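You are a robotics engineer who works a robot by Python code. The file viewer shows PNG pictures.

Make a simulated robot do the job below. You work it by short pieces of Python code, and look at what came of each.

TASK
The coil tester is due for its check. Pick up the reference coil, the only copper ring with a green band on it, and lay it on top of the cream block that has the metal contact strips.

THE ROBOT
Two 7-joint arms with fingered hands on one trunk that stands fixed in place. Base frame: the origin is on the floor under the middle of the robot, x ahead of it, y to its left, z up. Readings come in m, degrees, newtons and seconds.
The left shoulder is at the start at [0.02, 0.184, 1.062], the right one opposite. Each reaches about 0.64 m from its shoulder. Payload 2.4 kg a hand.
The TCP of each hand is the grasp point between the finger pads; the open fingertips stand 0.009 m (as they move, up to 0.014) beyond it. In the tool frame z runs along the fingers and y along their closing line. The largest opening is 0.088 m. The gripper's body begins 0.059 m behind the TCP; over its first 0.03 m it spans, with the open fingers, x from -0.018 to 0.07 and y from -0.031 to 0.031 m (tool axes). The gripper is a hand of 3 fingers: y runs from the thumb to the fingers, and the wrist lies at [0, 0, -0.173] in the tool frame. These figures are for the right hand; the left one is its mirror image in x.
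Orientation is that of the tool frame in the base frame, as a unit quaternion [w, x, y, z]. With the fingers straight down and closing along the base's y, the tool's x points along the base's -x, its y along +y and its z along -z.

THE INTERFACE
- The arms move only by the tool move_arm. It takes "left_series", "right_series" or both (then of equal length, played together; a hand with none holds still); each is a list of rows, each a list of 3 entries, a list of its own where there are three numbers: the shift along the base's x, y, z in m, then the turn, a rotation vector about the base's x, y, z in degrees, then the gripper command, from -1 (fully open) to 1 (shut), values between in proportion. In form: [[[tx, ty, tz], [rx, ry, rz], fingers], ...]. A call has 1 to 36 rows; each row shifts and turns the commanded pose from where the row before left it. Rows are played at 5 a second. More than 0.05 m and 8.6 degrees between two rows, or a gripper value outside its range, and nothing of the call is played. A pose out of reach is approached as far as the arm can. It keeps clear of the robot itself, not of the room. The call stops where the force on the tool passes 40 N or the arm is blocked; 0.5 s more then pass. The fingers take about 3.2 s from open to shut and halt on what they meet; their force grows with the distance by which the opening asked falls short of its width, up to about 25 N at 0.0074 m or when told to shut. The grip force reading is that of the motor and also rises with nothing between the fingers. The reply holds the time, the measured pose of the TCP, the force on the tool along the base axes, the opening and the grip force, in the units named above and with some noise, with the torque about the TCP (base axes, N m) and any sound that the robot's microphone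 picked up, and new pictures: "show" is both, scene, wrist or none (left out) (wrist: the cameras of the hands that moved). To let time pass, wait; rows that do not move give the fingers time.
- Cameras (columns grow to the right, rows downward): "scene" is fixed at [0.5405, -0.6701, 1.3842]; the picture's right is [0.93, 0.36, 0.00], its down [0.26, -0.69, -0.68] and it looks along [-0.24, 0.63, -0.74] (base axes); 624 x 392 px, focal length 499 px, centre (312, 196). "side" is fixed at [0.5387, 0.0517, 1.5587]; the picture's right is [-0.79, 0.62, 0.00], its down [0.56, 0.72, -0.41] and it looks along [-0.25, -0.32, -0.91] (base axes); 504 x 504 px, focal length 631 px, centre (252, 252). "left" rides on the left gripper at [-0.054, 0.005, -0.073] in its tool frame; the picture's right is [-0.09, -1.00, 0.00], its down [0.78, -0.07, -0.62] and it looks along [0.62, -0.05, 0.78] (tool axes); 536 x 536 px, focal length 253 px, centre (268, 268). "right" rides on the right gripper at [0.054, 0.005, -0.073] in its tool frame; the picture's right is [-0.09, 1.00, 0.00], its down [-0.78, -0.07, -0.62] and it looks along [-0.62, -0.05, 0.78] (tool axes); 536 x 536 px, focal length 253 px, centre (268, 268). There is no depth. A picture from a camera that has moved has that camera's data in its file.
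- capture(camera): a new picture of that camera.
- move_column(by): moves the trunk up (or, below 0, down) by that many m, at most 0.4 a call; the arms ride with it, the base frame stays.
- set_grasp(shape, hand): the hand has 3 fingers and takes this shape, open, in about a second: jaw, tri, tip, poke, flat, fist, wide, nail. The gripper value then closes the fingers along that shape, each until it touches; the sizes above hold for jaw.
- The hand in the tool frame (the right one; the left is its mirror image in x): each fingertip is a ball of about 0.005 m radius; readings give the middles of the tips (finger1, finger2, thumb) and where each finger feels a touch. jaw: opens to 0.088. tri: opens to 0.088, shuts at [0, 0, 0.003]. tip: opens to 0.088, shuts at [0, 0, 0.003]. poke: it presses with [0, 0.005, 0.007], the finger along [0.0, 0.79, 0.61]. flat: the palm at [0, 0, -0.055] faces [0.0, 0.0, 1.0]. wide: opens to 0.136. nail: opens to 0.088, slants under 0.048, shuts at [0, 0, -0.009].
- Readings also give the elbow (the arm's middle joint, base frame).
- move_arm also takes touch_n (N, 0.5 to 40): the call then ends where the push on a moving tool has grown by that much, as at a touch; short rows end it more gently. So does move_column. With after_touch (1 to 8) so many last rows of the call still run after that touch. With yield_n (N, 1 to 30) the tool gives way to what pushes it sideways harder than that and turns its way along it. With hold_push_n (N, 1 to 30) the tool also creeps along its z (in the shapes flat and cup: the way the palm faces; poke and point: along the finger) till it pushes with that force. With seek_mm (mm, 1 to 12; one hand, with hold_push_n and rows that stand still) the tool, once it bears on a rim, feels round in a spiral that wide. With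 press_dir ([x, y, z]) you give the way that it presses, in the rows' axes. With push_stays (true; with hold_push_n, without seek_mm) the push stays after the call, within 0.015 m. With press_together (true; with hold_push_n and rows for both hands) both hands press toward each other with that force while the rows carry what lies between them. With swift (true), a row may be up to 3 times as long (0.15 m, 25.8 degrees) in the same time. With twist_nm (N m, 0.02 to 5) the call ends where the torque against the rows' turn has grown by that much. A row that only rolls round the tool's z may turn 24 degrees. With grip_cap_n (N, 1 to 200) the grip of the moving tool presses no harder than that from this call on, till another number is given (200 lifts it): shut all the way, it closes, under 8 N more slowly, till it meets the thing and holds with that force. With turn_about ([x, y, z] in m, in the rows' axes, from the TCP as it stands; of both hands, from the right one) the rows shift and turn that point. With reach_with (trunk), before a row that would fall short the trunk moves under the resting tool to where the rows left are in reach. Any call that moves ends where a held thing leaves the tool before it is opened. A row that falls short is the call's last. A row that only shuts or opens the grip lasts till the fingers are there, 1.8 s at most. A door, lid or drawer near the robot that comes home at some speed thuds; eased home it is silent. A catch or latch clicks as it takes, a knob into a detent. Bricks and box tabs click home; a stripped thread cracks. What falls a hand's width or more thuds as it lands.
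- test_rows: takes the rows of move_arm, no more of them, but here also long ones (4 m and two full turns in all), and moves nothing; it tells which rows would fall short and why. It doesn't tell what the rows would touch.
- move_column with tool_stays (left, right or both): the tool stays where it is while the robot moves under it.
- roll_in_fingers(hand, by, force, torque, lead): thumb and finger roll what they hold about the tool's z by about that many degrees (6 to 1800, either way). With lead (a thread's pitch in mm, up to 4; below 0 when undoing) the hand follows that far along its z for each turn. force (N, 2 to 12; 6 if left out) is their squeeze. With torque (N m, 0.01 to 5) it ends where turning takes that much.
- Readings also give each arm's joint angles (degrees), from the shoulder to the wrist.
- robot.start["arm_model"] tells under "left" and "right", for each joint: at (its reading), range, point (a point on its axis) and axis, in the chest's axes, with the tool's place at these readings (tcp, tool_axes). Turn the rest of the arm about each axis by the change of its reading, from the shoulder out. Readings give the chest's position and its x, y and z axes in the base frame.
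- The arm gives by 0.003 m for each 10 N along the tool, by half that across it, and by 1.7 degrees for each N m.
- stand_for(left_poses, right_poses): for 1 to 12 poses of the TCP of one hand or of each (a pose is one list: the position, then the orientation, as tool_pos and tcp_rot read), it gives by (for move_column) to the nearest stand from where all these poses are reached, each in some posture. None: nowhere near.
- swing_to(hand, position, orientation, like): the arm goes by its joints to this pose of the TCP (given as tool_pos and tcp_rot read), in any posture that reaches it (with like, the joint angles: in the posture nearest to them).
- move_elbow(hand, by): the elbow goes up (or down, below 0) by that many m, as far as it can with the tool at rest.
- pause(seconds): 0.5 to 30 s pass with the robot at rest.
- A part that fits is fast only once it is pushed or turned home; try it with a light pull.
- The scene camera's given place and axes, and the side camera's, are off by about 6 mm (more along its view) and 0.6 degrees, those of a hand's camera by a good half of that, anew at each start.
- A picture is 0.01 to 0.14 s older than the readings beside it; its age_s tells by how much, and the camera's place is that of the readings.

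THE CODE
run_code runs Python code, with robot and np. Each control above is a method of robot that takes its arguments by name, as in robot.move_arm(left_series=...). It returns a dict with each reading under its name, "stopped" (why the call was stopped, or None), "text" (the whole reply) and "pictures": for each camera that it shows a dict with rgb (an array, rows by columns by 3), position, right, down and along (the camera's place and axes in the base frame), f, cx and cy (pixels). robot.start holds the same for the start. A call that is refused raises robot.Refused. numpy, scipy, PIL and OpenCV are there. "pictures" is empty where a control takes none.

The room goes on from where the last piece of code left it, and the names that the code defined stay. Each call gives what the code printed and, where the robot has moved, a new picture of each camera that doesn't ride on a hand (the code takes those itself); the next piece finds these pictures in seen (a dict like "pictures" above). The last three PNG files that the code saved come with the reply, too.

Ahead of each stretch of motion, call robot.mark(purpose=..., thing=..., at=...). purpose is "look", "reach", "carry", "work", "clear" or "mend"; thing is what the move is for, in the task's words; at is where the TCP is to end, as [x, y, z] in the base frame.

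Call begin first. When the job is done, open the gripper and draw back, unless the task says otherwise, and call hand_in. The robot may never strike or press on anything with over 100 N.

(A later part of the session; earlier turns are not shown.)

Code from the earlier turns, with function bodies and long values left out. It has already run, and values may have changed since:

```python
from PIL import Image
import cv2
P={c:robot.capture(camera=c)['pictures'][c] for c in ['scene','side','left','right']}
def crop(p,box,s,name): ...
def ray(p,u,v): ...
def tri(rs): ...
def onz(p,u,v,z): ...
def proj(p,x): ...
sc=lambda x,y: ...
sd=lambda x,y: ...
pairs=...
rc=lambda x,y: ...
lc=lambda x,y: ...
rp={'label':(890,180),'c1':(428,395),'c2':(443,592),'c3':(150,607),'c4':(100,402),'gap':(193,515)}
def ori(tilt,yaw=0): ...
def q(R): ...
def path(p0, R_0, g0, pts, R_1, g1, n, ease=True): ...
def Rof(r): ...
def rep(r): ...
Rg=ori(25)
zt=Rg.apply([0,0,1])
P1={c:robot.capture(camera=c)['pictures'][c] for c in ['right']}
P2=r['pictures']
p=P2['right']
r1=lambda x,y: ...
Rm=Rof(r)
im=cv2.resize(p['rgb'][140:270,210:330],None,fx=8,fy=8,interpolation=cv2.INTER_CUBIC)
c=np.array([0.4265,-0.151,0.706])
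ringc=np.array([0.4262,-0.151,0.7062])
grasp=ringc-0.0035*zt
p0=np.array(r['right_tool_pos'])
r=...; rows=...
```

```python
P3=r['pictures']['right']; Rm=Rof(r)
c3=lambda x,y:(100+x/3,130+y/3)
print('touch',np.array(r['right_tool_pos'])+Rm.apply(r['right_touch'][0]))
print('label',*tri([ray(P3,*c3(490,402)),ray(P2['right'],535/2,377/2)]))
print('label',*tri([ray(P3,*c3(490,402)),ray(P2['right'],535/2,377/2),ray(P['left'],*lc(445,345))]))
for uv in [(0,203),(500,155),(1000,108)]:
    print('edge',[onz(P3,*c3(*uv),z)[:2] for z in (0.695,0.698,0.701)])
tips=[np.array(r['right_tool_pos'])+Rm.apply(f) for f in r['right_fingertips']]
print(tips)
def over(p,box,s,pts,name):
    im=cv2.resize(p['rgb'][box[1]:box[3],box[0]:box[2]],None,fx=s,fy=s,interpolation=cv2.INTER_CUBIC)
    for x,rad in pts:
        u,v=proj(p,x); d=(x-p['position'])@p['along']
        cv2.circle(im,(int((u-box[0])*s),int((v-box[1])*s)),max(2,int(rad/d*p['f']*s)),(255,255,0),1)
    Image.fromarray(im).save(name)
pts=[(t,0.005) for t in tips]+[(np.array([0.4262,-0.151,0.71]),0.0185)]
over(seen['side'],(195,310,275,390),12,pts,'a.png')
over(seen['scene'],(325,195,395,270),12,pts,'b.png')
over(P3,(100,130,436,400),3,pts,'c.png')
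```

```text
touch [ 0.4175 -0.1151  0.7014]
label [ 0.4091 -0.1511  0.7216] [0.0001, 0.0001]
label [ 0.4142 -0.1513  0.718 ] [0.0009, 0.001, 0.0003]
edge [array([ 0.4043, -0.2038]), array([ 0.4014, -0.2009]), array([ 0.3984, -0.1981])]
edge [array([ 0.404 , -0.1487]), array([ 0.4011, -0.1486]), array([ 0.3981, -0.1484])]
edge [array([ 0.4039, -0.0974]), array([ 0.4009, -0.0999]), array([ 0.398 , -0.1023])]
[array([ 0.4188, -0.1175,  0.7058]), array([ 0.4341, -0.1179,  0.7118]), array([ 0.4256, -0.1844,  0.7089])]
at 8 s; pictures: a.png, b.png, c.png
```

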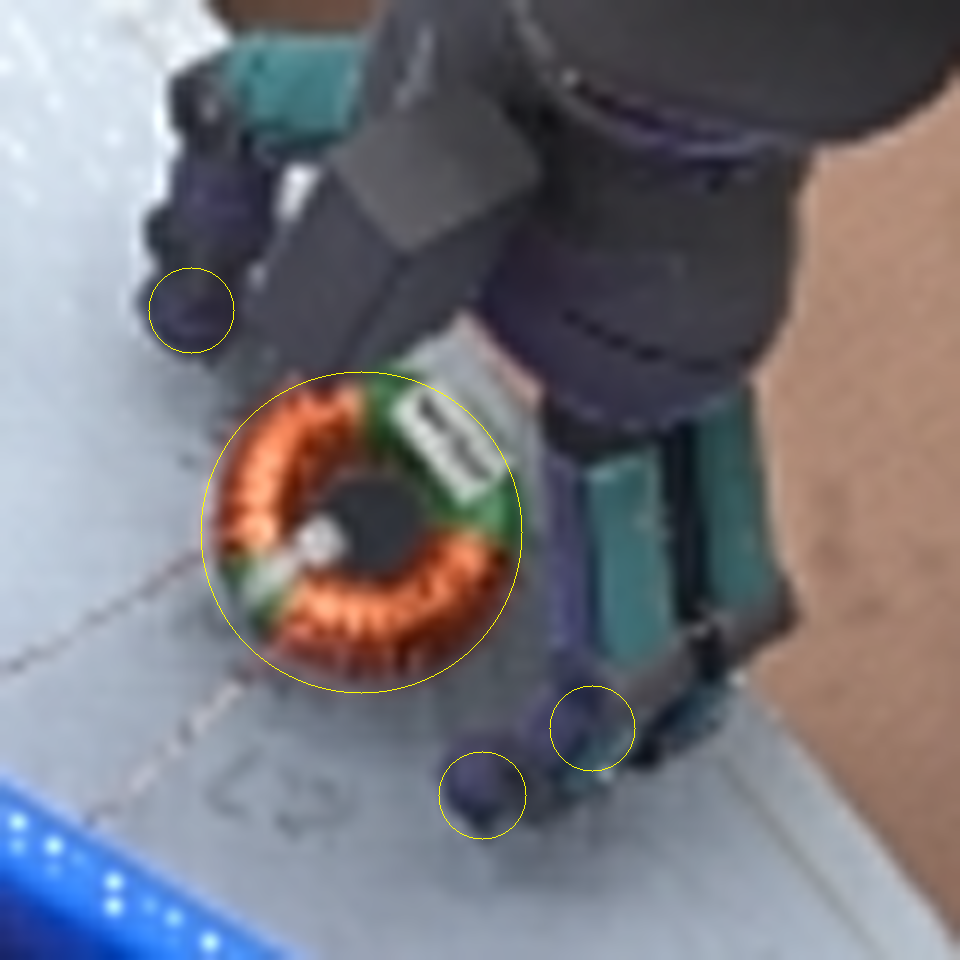

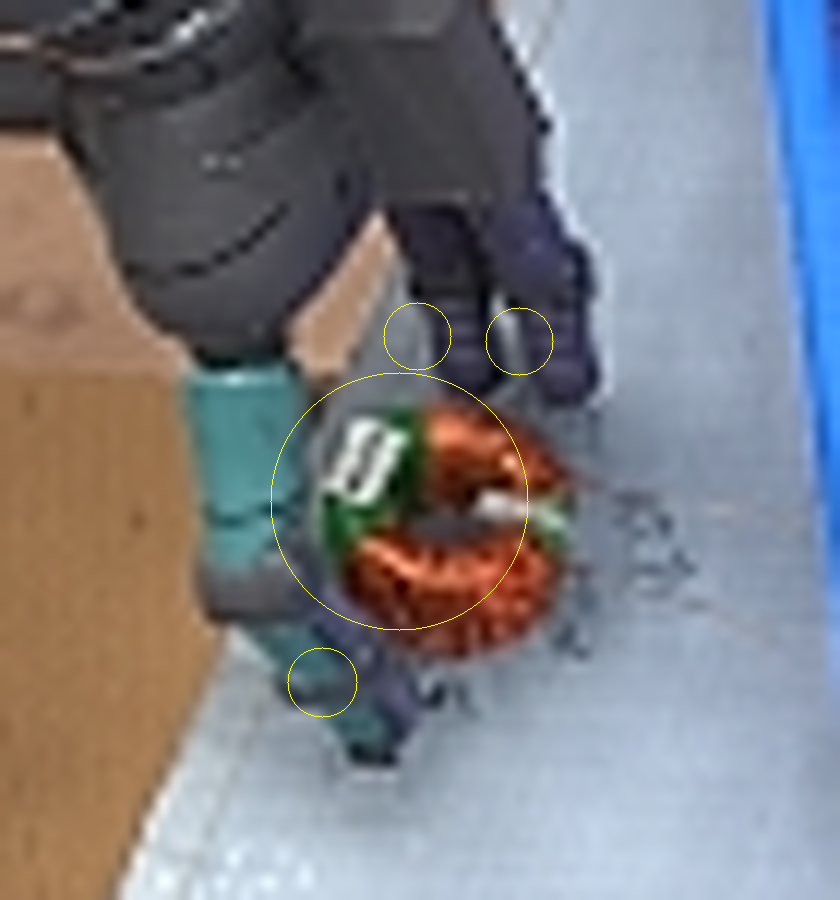

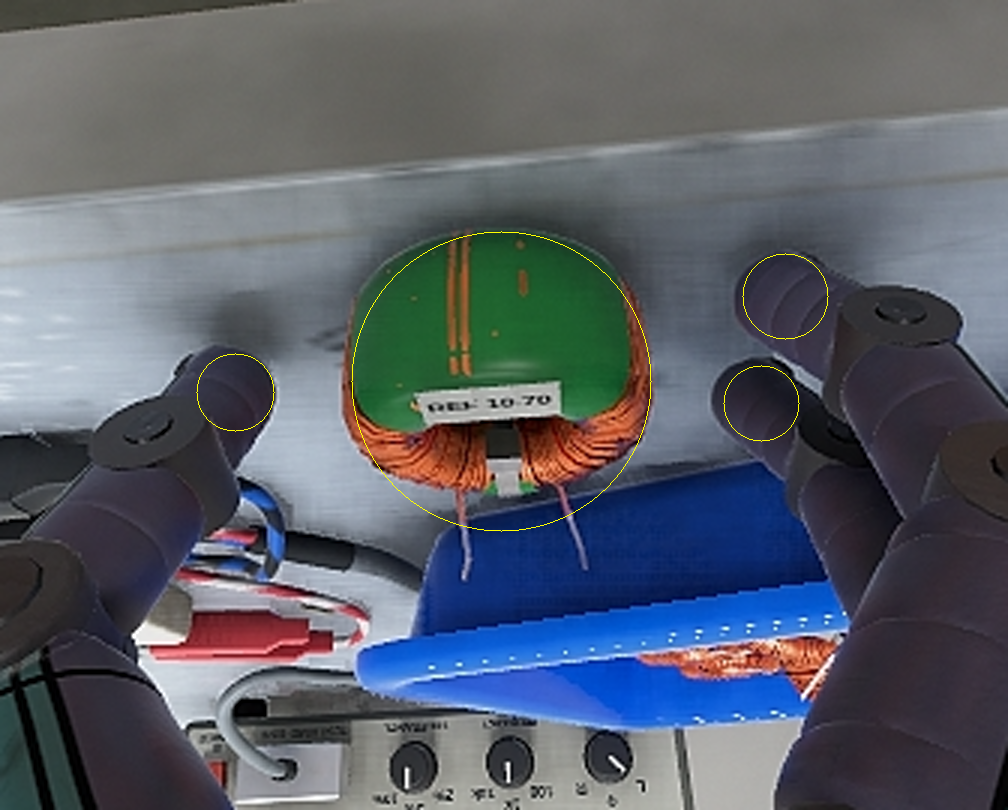

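```python
robot.mark(purpose='reach',thing='reference coil (copper ring with the green band)',at=[0.4245,-0.151,0.7133])
rows=[[[-0.0005,0,0.0035],[0,0,0],-0.15],[[0,0,0],[0,0,0],1.0]]
r=robot.move_arm(right_series=rows,grip_cap_n=10,show='wrist'); rep(r)
P4=r['pictures']['right']
crop(P4,(100,130,436,400),3,'a.png')
```

```text
stopped None
t 8.9
right_tool_pos [0.4248, -0.1503, 0.7123]
right_tcp_rot [0.217, 0.002, 0.976, 0.0]
right_force [-0.5, 1.2, 2.1]
right_torque [0.1, 0.02, 0.02]
right_opening 0.0326
right_gripper_force 9.5
right_shape jaw
right_fingertips [[0.0085, 0.0216, 0.0029], [-0.0077, 0.0209, 0.0029], [0.0004, -0.0201, 0.0019]]
right_touch [[0.0089, 0.02, 0.0052], [-0.0072, 0.0171, 0.0031], [0.0008, -0.0173, 0.0021]]
right_joint angles [126.2, -5.5, 2.7, 98.9, -36.7, -2.7, -47.2]
right_elbow [0.2273, -0.1608, 1.0524]
right joints allow a turn about the tool's z of [330.0, -160.0]
chest position [0.0005, 0.0012, 0.9332]
at 9 s; pictures: scene, side, a.png
```

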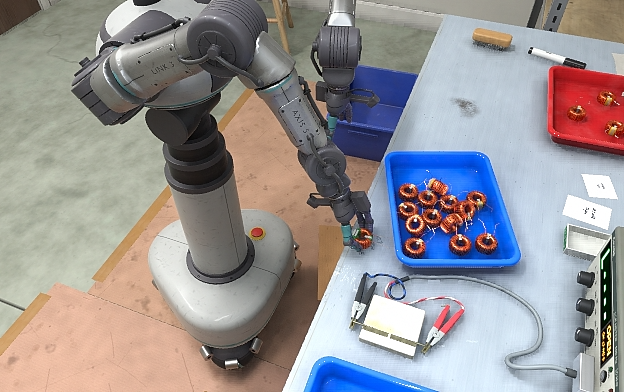

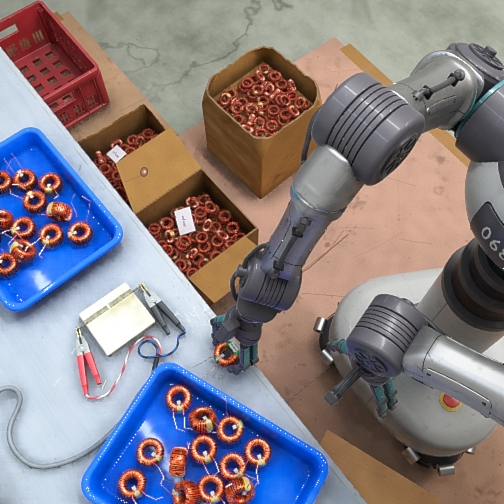

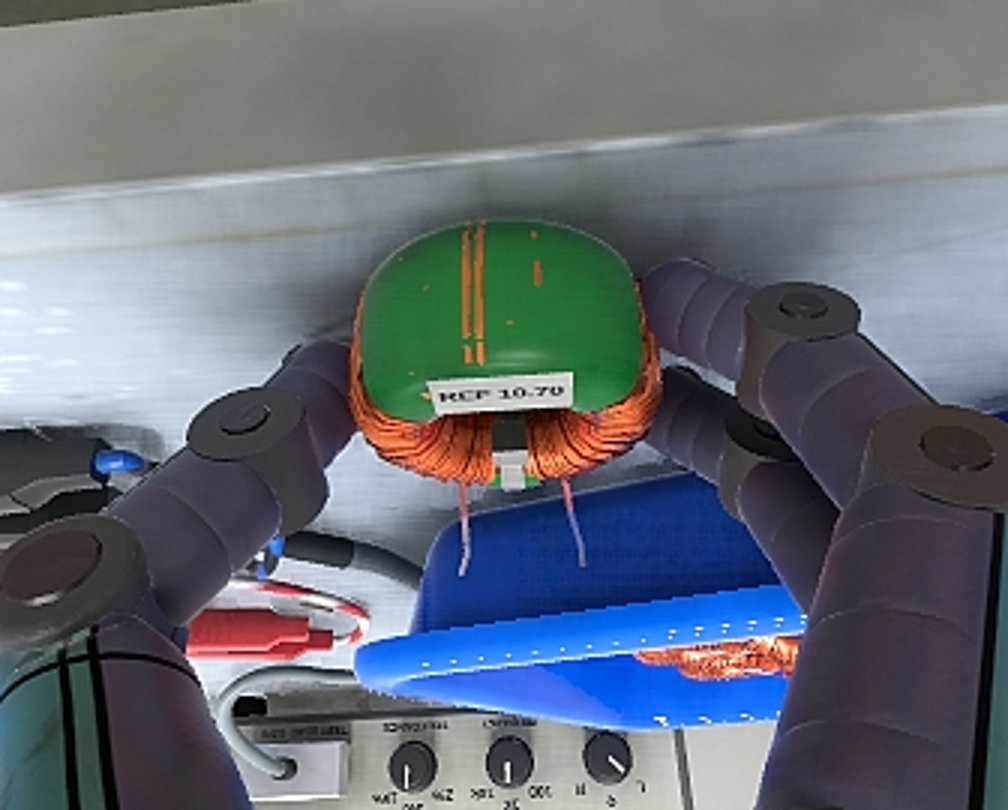

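```python
cs=np.array([onz(P['side'],*sd(*pairs[k][1]),0.714) for k in ['c1','c2','c3','c4']]); print(cs,cs.mean(0))
place=np.array([0.5135,-0.2835,0.7265])
p0=np.array(r['right_tool_pos']); Rp=ori(25,-10)
above=place+[0,0,0.014]
rows=path(p0,Rg,1,[p0+[-0.008,0,0.05],p0+[-0.005,-0.01,0.085],[0.505,-0.2835,0.79],[place[0],place[1],0.77],above],Rp,1,16)
X=p0+np.cumsum([w[0] for w in rows],0); print(X)
t=robot.test_rows(right_series=rows+[[[0,0,-0.02],[0,0,0],1]]);print(t['text'])
if 'every row is in reach' in t['text']:
    robot.mark(purpose='carry',thing='reference coil, to the top of the cream block',at=place.tolist())
    r=robot.move_arm(right_series=rows,show='wrist'); rep(r)
    P5=r['pictures']['right']; crop(P5,(60,100,476,420),3,'a.png')
```

```text
[[ 0.4759 -0.2475  0.714 ]
 [ 0.554  -0.2484  0.714 ]
 [ 0.5531 -0.3229  0.714 ]
 [ 0.4764 -0.3234  0.714 ]] [ 0.5148 -0.2855  0.714 ]
[[ 0.4244 -0.1503  0.7151]
 [ 0.4233 -0.1506  0.7227]
 [ 0.4225 -0.1518  0.7339]
 [ 0.4233 -0.1557  0.7468]
 [ 0.4273 -0.1641  0.7596]
 [ 0.4356 -0.1782  0.7703]
 [ 0.4482 -0.1976  0.7777]
 [ 0.4637 -0.22    0.7809]
 [ 0.4795 -0.242   0.7799]
 [ 0.4933 -0.2603  0.7756]
 [ 0.5034 -0.2729  0.7689]
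 [ 0.5095 -0.2798  0.761 ]
 [ 0.5123 -0.2827  0.7533]
 [ 0.5133 -0.2834  0.7467]
 [ 0.5135 -0.2835  0.7421]
 [ 0.5135 -0.2835  0.7405]]
every row is in reach
right fingertips at the last pose, as now bent (base frame): [[0.511, -0.262, 0.714], [0.525, -0.265, 0.721], [0.511, -0.304, 0.718]]
stopped None
t 12.6
right_tool_pos [0.5124, -0.2845, 0.7398]
right_tcp_rot [0.213, 0.083, 0.973, -0.017]
right_force [-0.2, 0.3, -1.2]
right_torque [0.0, -0.01, -0.01]
right_opening 0.0321
right_gripper_force 7.0
right_shape jaw
right_fingertips [[0.0085, 0.0216, 0.0029], [-0.0077, 0.0209, 0.0029], [0.0002, -0.0209, 0.0029]]
right_touch [[0.0072, 0.0186, 0.0037], [-0.0072, 0.0176, 0.0026], [0.0007, -0.0166, 0.0033]]
right_joint angles [110.9, 21.2, 16.7, 55.8, -35.5, -34.4, -73.2]
right_elbow [0.2392, -0.2635, 0.9893]
right joints allow a turn about the tool's z of [290.0, -110.0]
chest position [0.0006, 0.001, 0.9332]
at 13 s; pictures: scene, side, a.png
```

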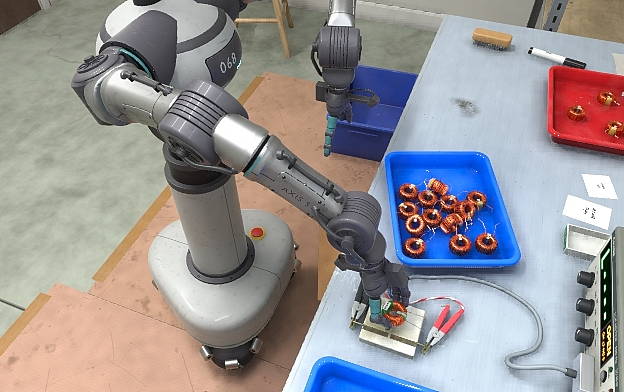

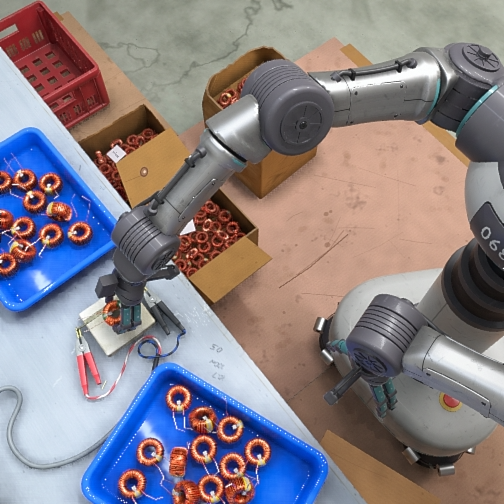

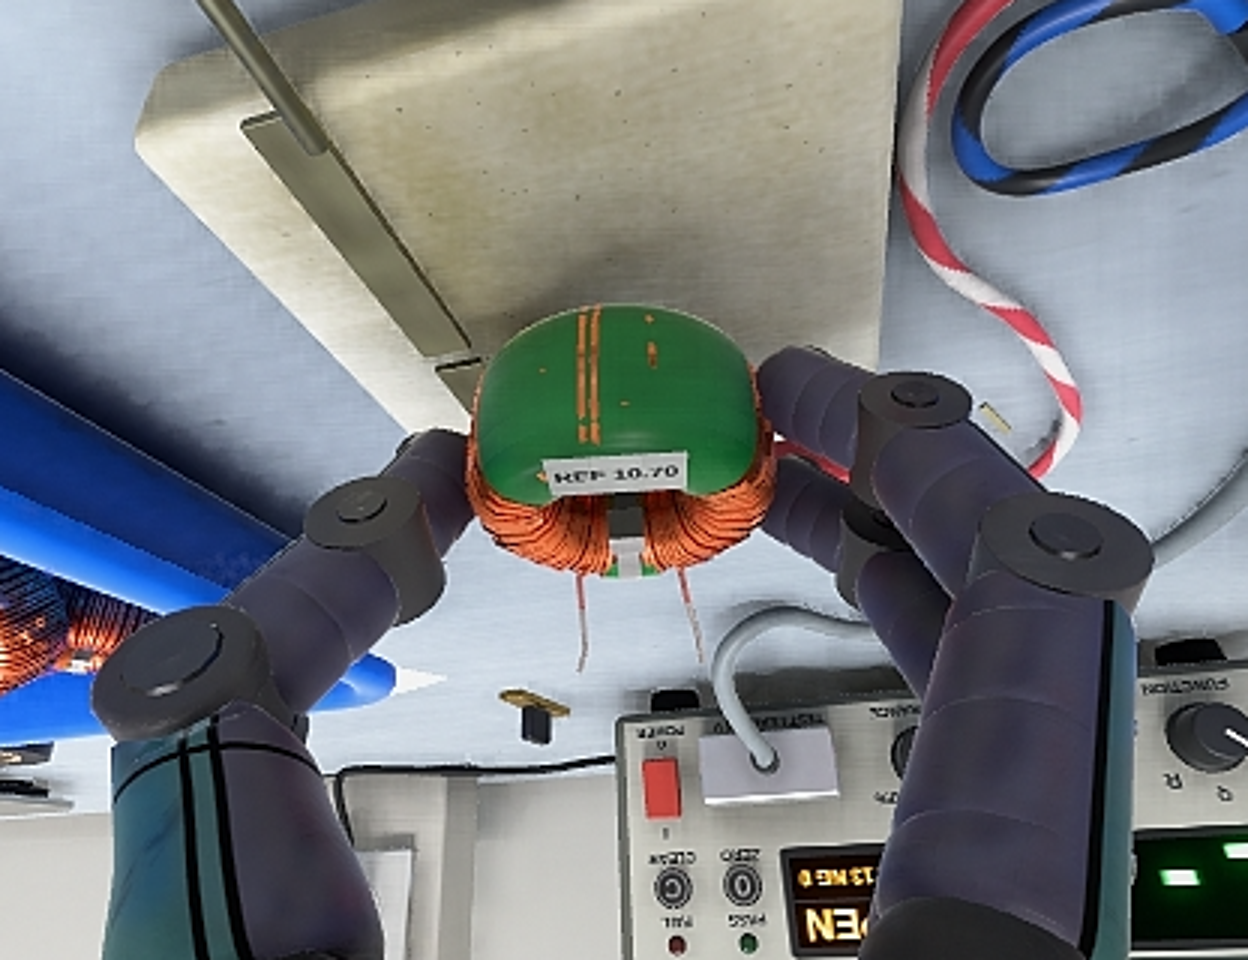

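```python
robot.mark(purpose='carry',thing='reference coil, to the top of the cream block',at=place.tolist())
rows=[[[0.0003,0.0005,-0.004],[0,0,0],1]]*2+[[[0,0,-0.002],[0,0,0],1]]+[[[0,0,-0.0012],[0,0,0],1]]*8
r=robot.move_arm(right_series=rows,touch_n=2.0,show='wrist'); rep(r)
P6=r['pictures']['right']; crop(P6,(60,100,476,420),3,'a.png')
```

```text
stopped stopped in row 8 (right hand): the force on the tool changed by as much as was asked; the commanded pose now lies on the row's line, as far along as the tool got
t 14.7
right_tool_pos [0.514, -0.2831, 0.7272]
right_tcp_rot [0.213, 0.083, 0.973, -0.017]
right_force [0.1, -0.7, 0.7]
right_torque [0.0, 0.0, 0.04]
right_opening 0.0321
right_gripper_force 6.9
right_shape jaw
right_fingertips [[0.0085, 0.0216, 0.0029], [-0.0077, 0.0209, 0.0029], [0.0002, -0.0209, 0.0029]]
right_touch [[0.0075, 0.0189, 0.0052], [-0.0065, 0.0181, 0.0033], [0.0006, -0.0178, 0.0022]]
right_joint angles [108.3, 20.8, 17.2, 53.9, -35.2, -33.6, -73.5]
right_elbow [0.243, -0.262, 0.9776]
right joints allow a turn about the tool's z of [290.0, -110.0]
chest position [0.0006, 0.001, 0.9332]
at 15 s; pictures: scene, side, a.png
```

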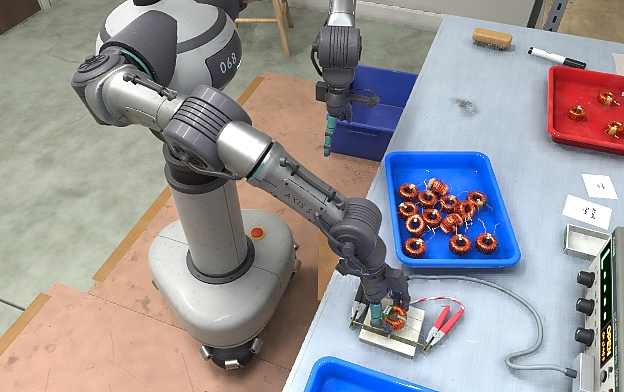

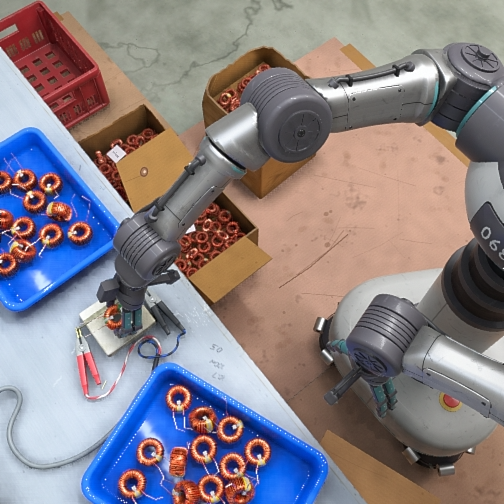

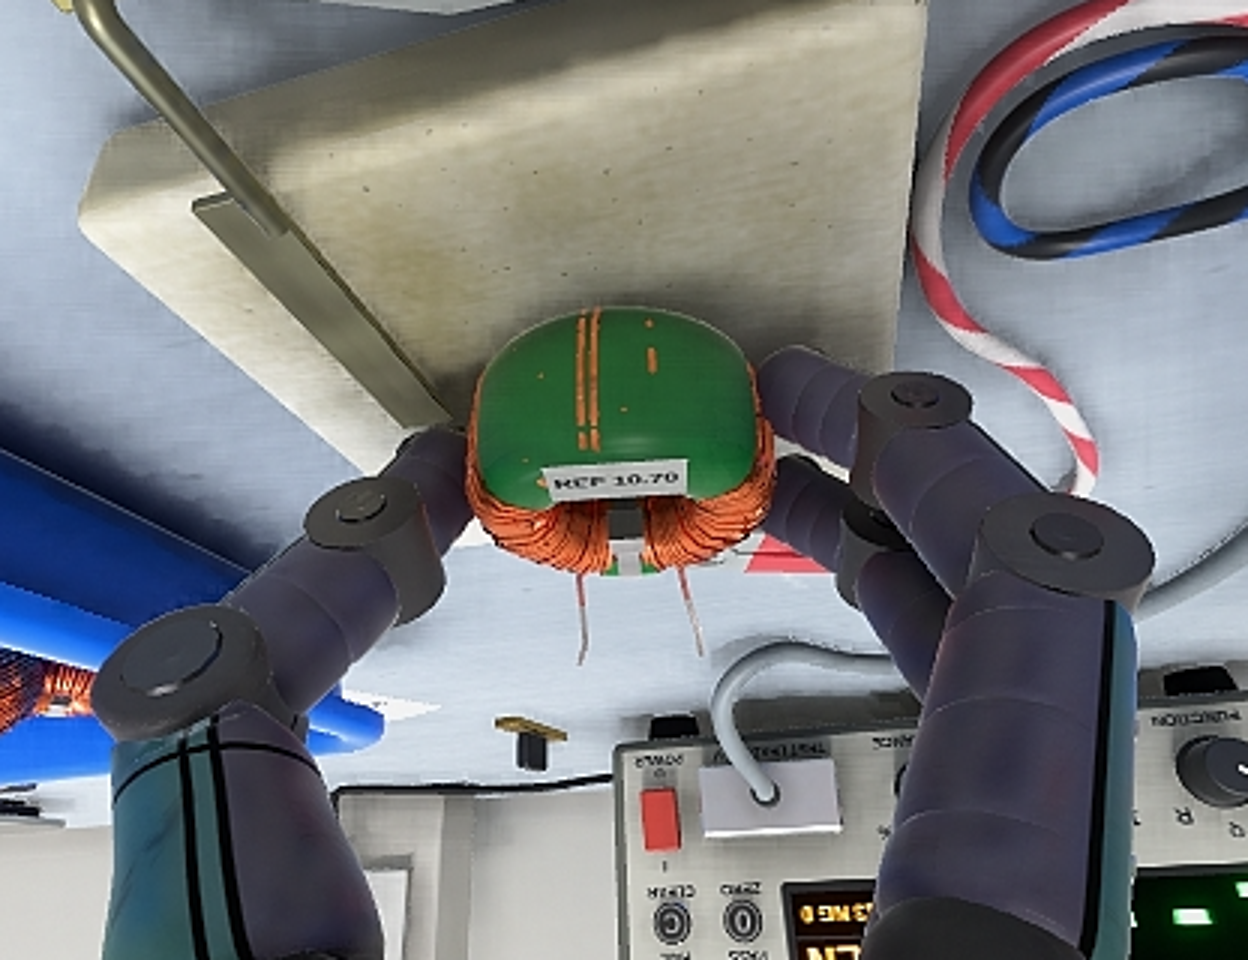

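```python
p0=np.array(r['right_tool_pos']); zp=Rp.apply([0,0,1])
end=p0+[-0.095,0.012,0.11]
robot.mark(purpose='clear',thing='reference coil',at=end.tolist())
rows=[[[0,0,0],[0,0,0],-0.2]]+path(p0,Rp,-0.2,[p0-0.07*zp,end],Rp,-1,9)
print(robot.test_rows(right_series=rows)['text'])
r=robot.move_arm(right_series=rows,show='both'); rep(r)
crop(r['pictures']['right'],(100,100,436,400),3,'a.png')
crop(robot.capture(camera='side')['pictures']['side'],(65,265,255,405),6,'b.png')
crop(robot.capture(camera='scene')['pictures']['scene'],(330,210,480,370),6,'c.png')
```

```text
every row is in reach
right fingertips at the last pose, as now bent (base frame): [[0.417, -0.248, 0.831], [0.431, -0.252, 0.838], [0.416, -0.292, 0.835]]
stopped None
t 18.2
right_tool_pos [0.4199, -0.2707, 0.8354]
right_tcp_rot [0.213, 0.083, 0.973, -0.017]
right_force [-0.3, 0.1, 0.4]
right_torque [-0.02, 0.01, 0.0]
right_opening 0.0876
right_gripper_force 0.1
right_shape jaw
right_fingertips [[0.0074, 0.0492, 0.0027], [-0.0083, 0.0486, 0.0044], [0.0007, -0.0508, 0.0038]]
right_joint angles [148.6, 21.2, 2.4, 98.6, -39.4, -28.5, -62.0]
right_elbow [0.1596, -0.2686, 1.1108]
right joints allow a turn about the tool's z of [310.0, -130.0]
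chest position [0.0006, 0.001, 0.9332]
at 18 s; pictures: scene, side, a.png, b.png, c.png
```

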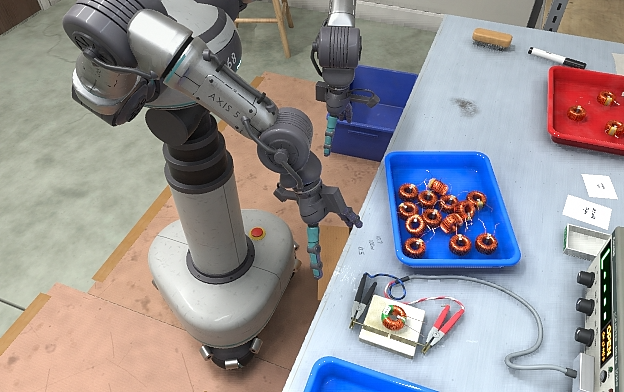

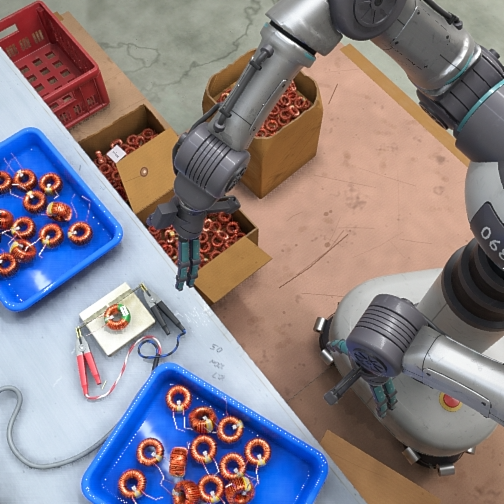

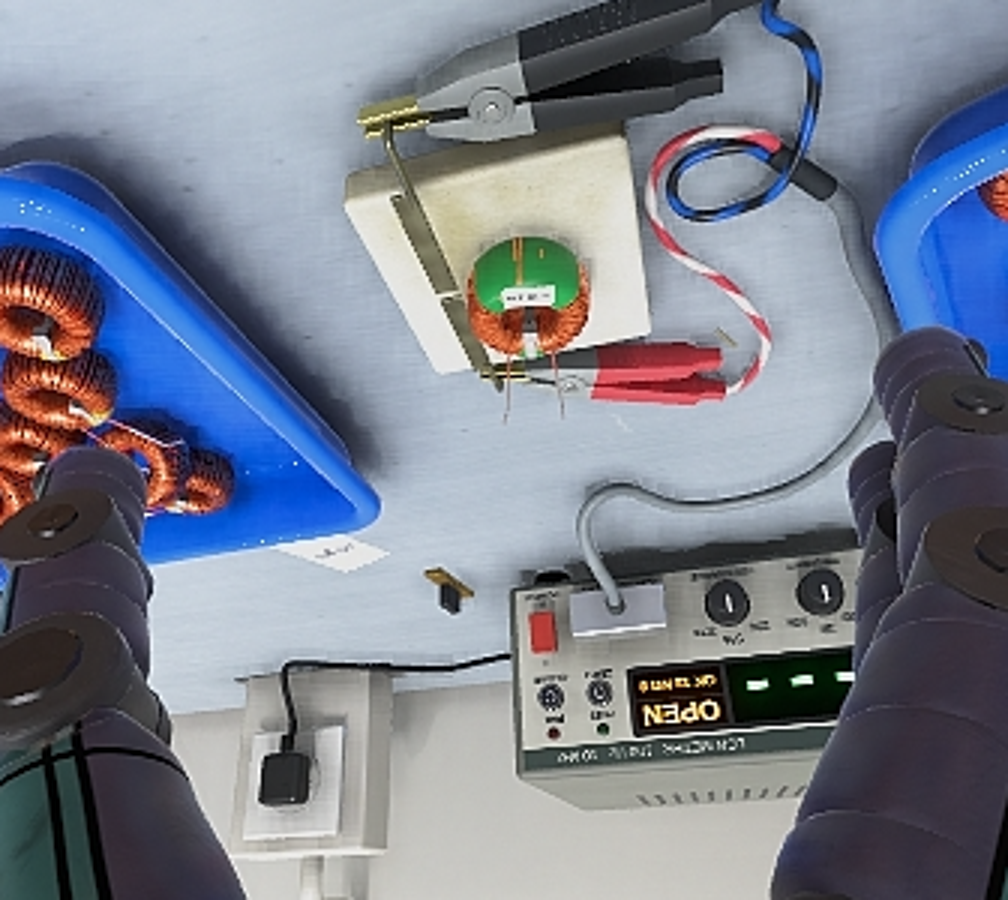

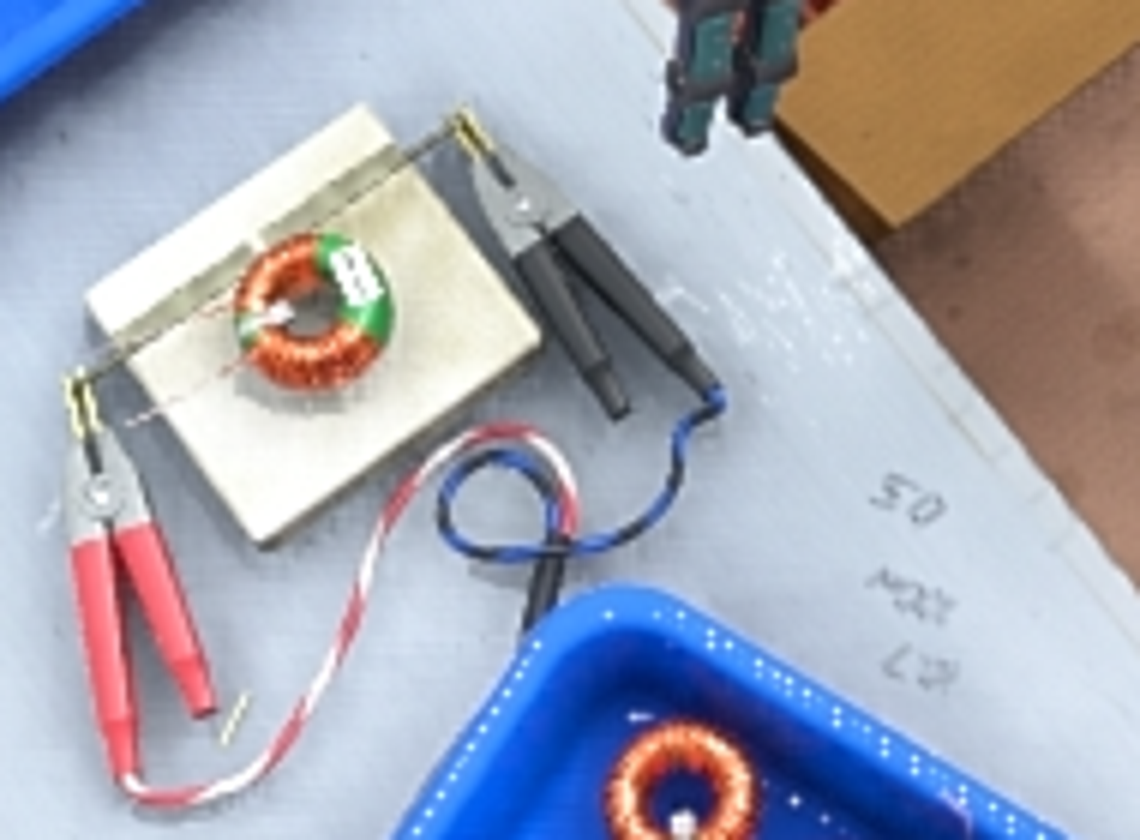

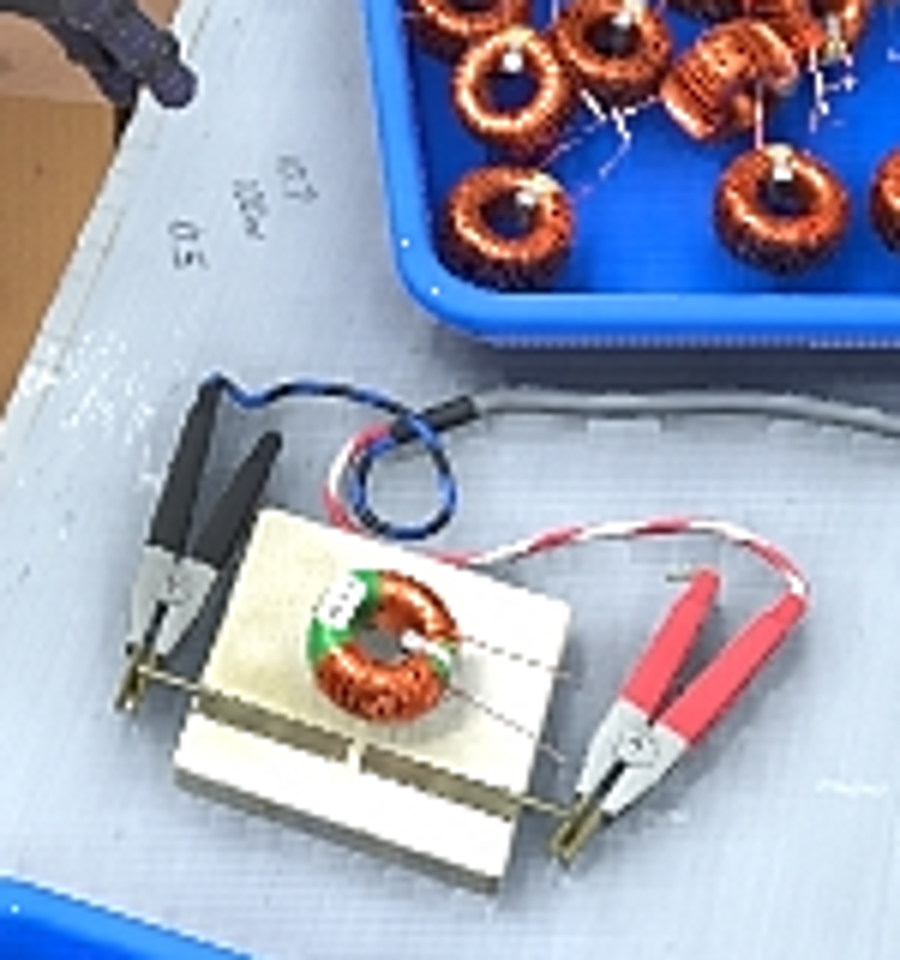

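Request:
hand_in()

```text
Handed in.
```

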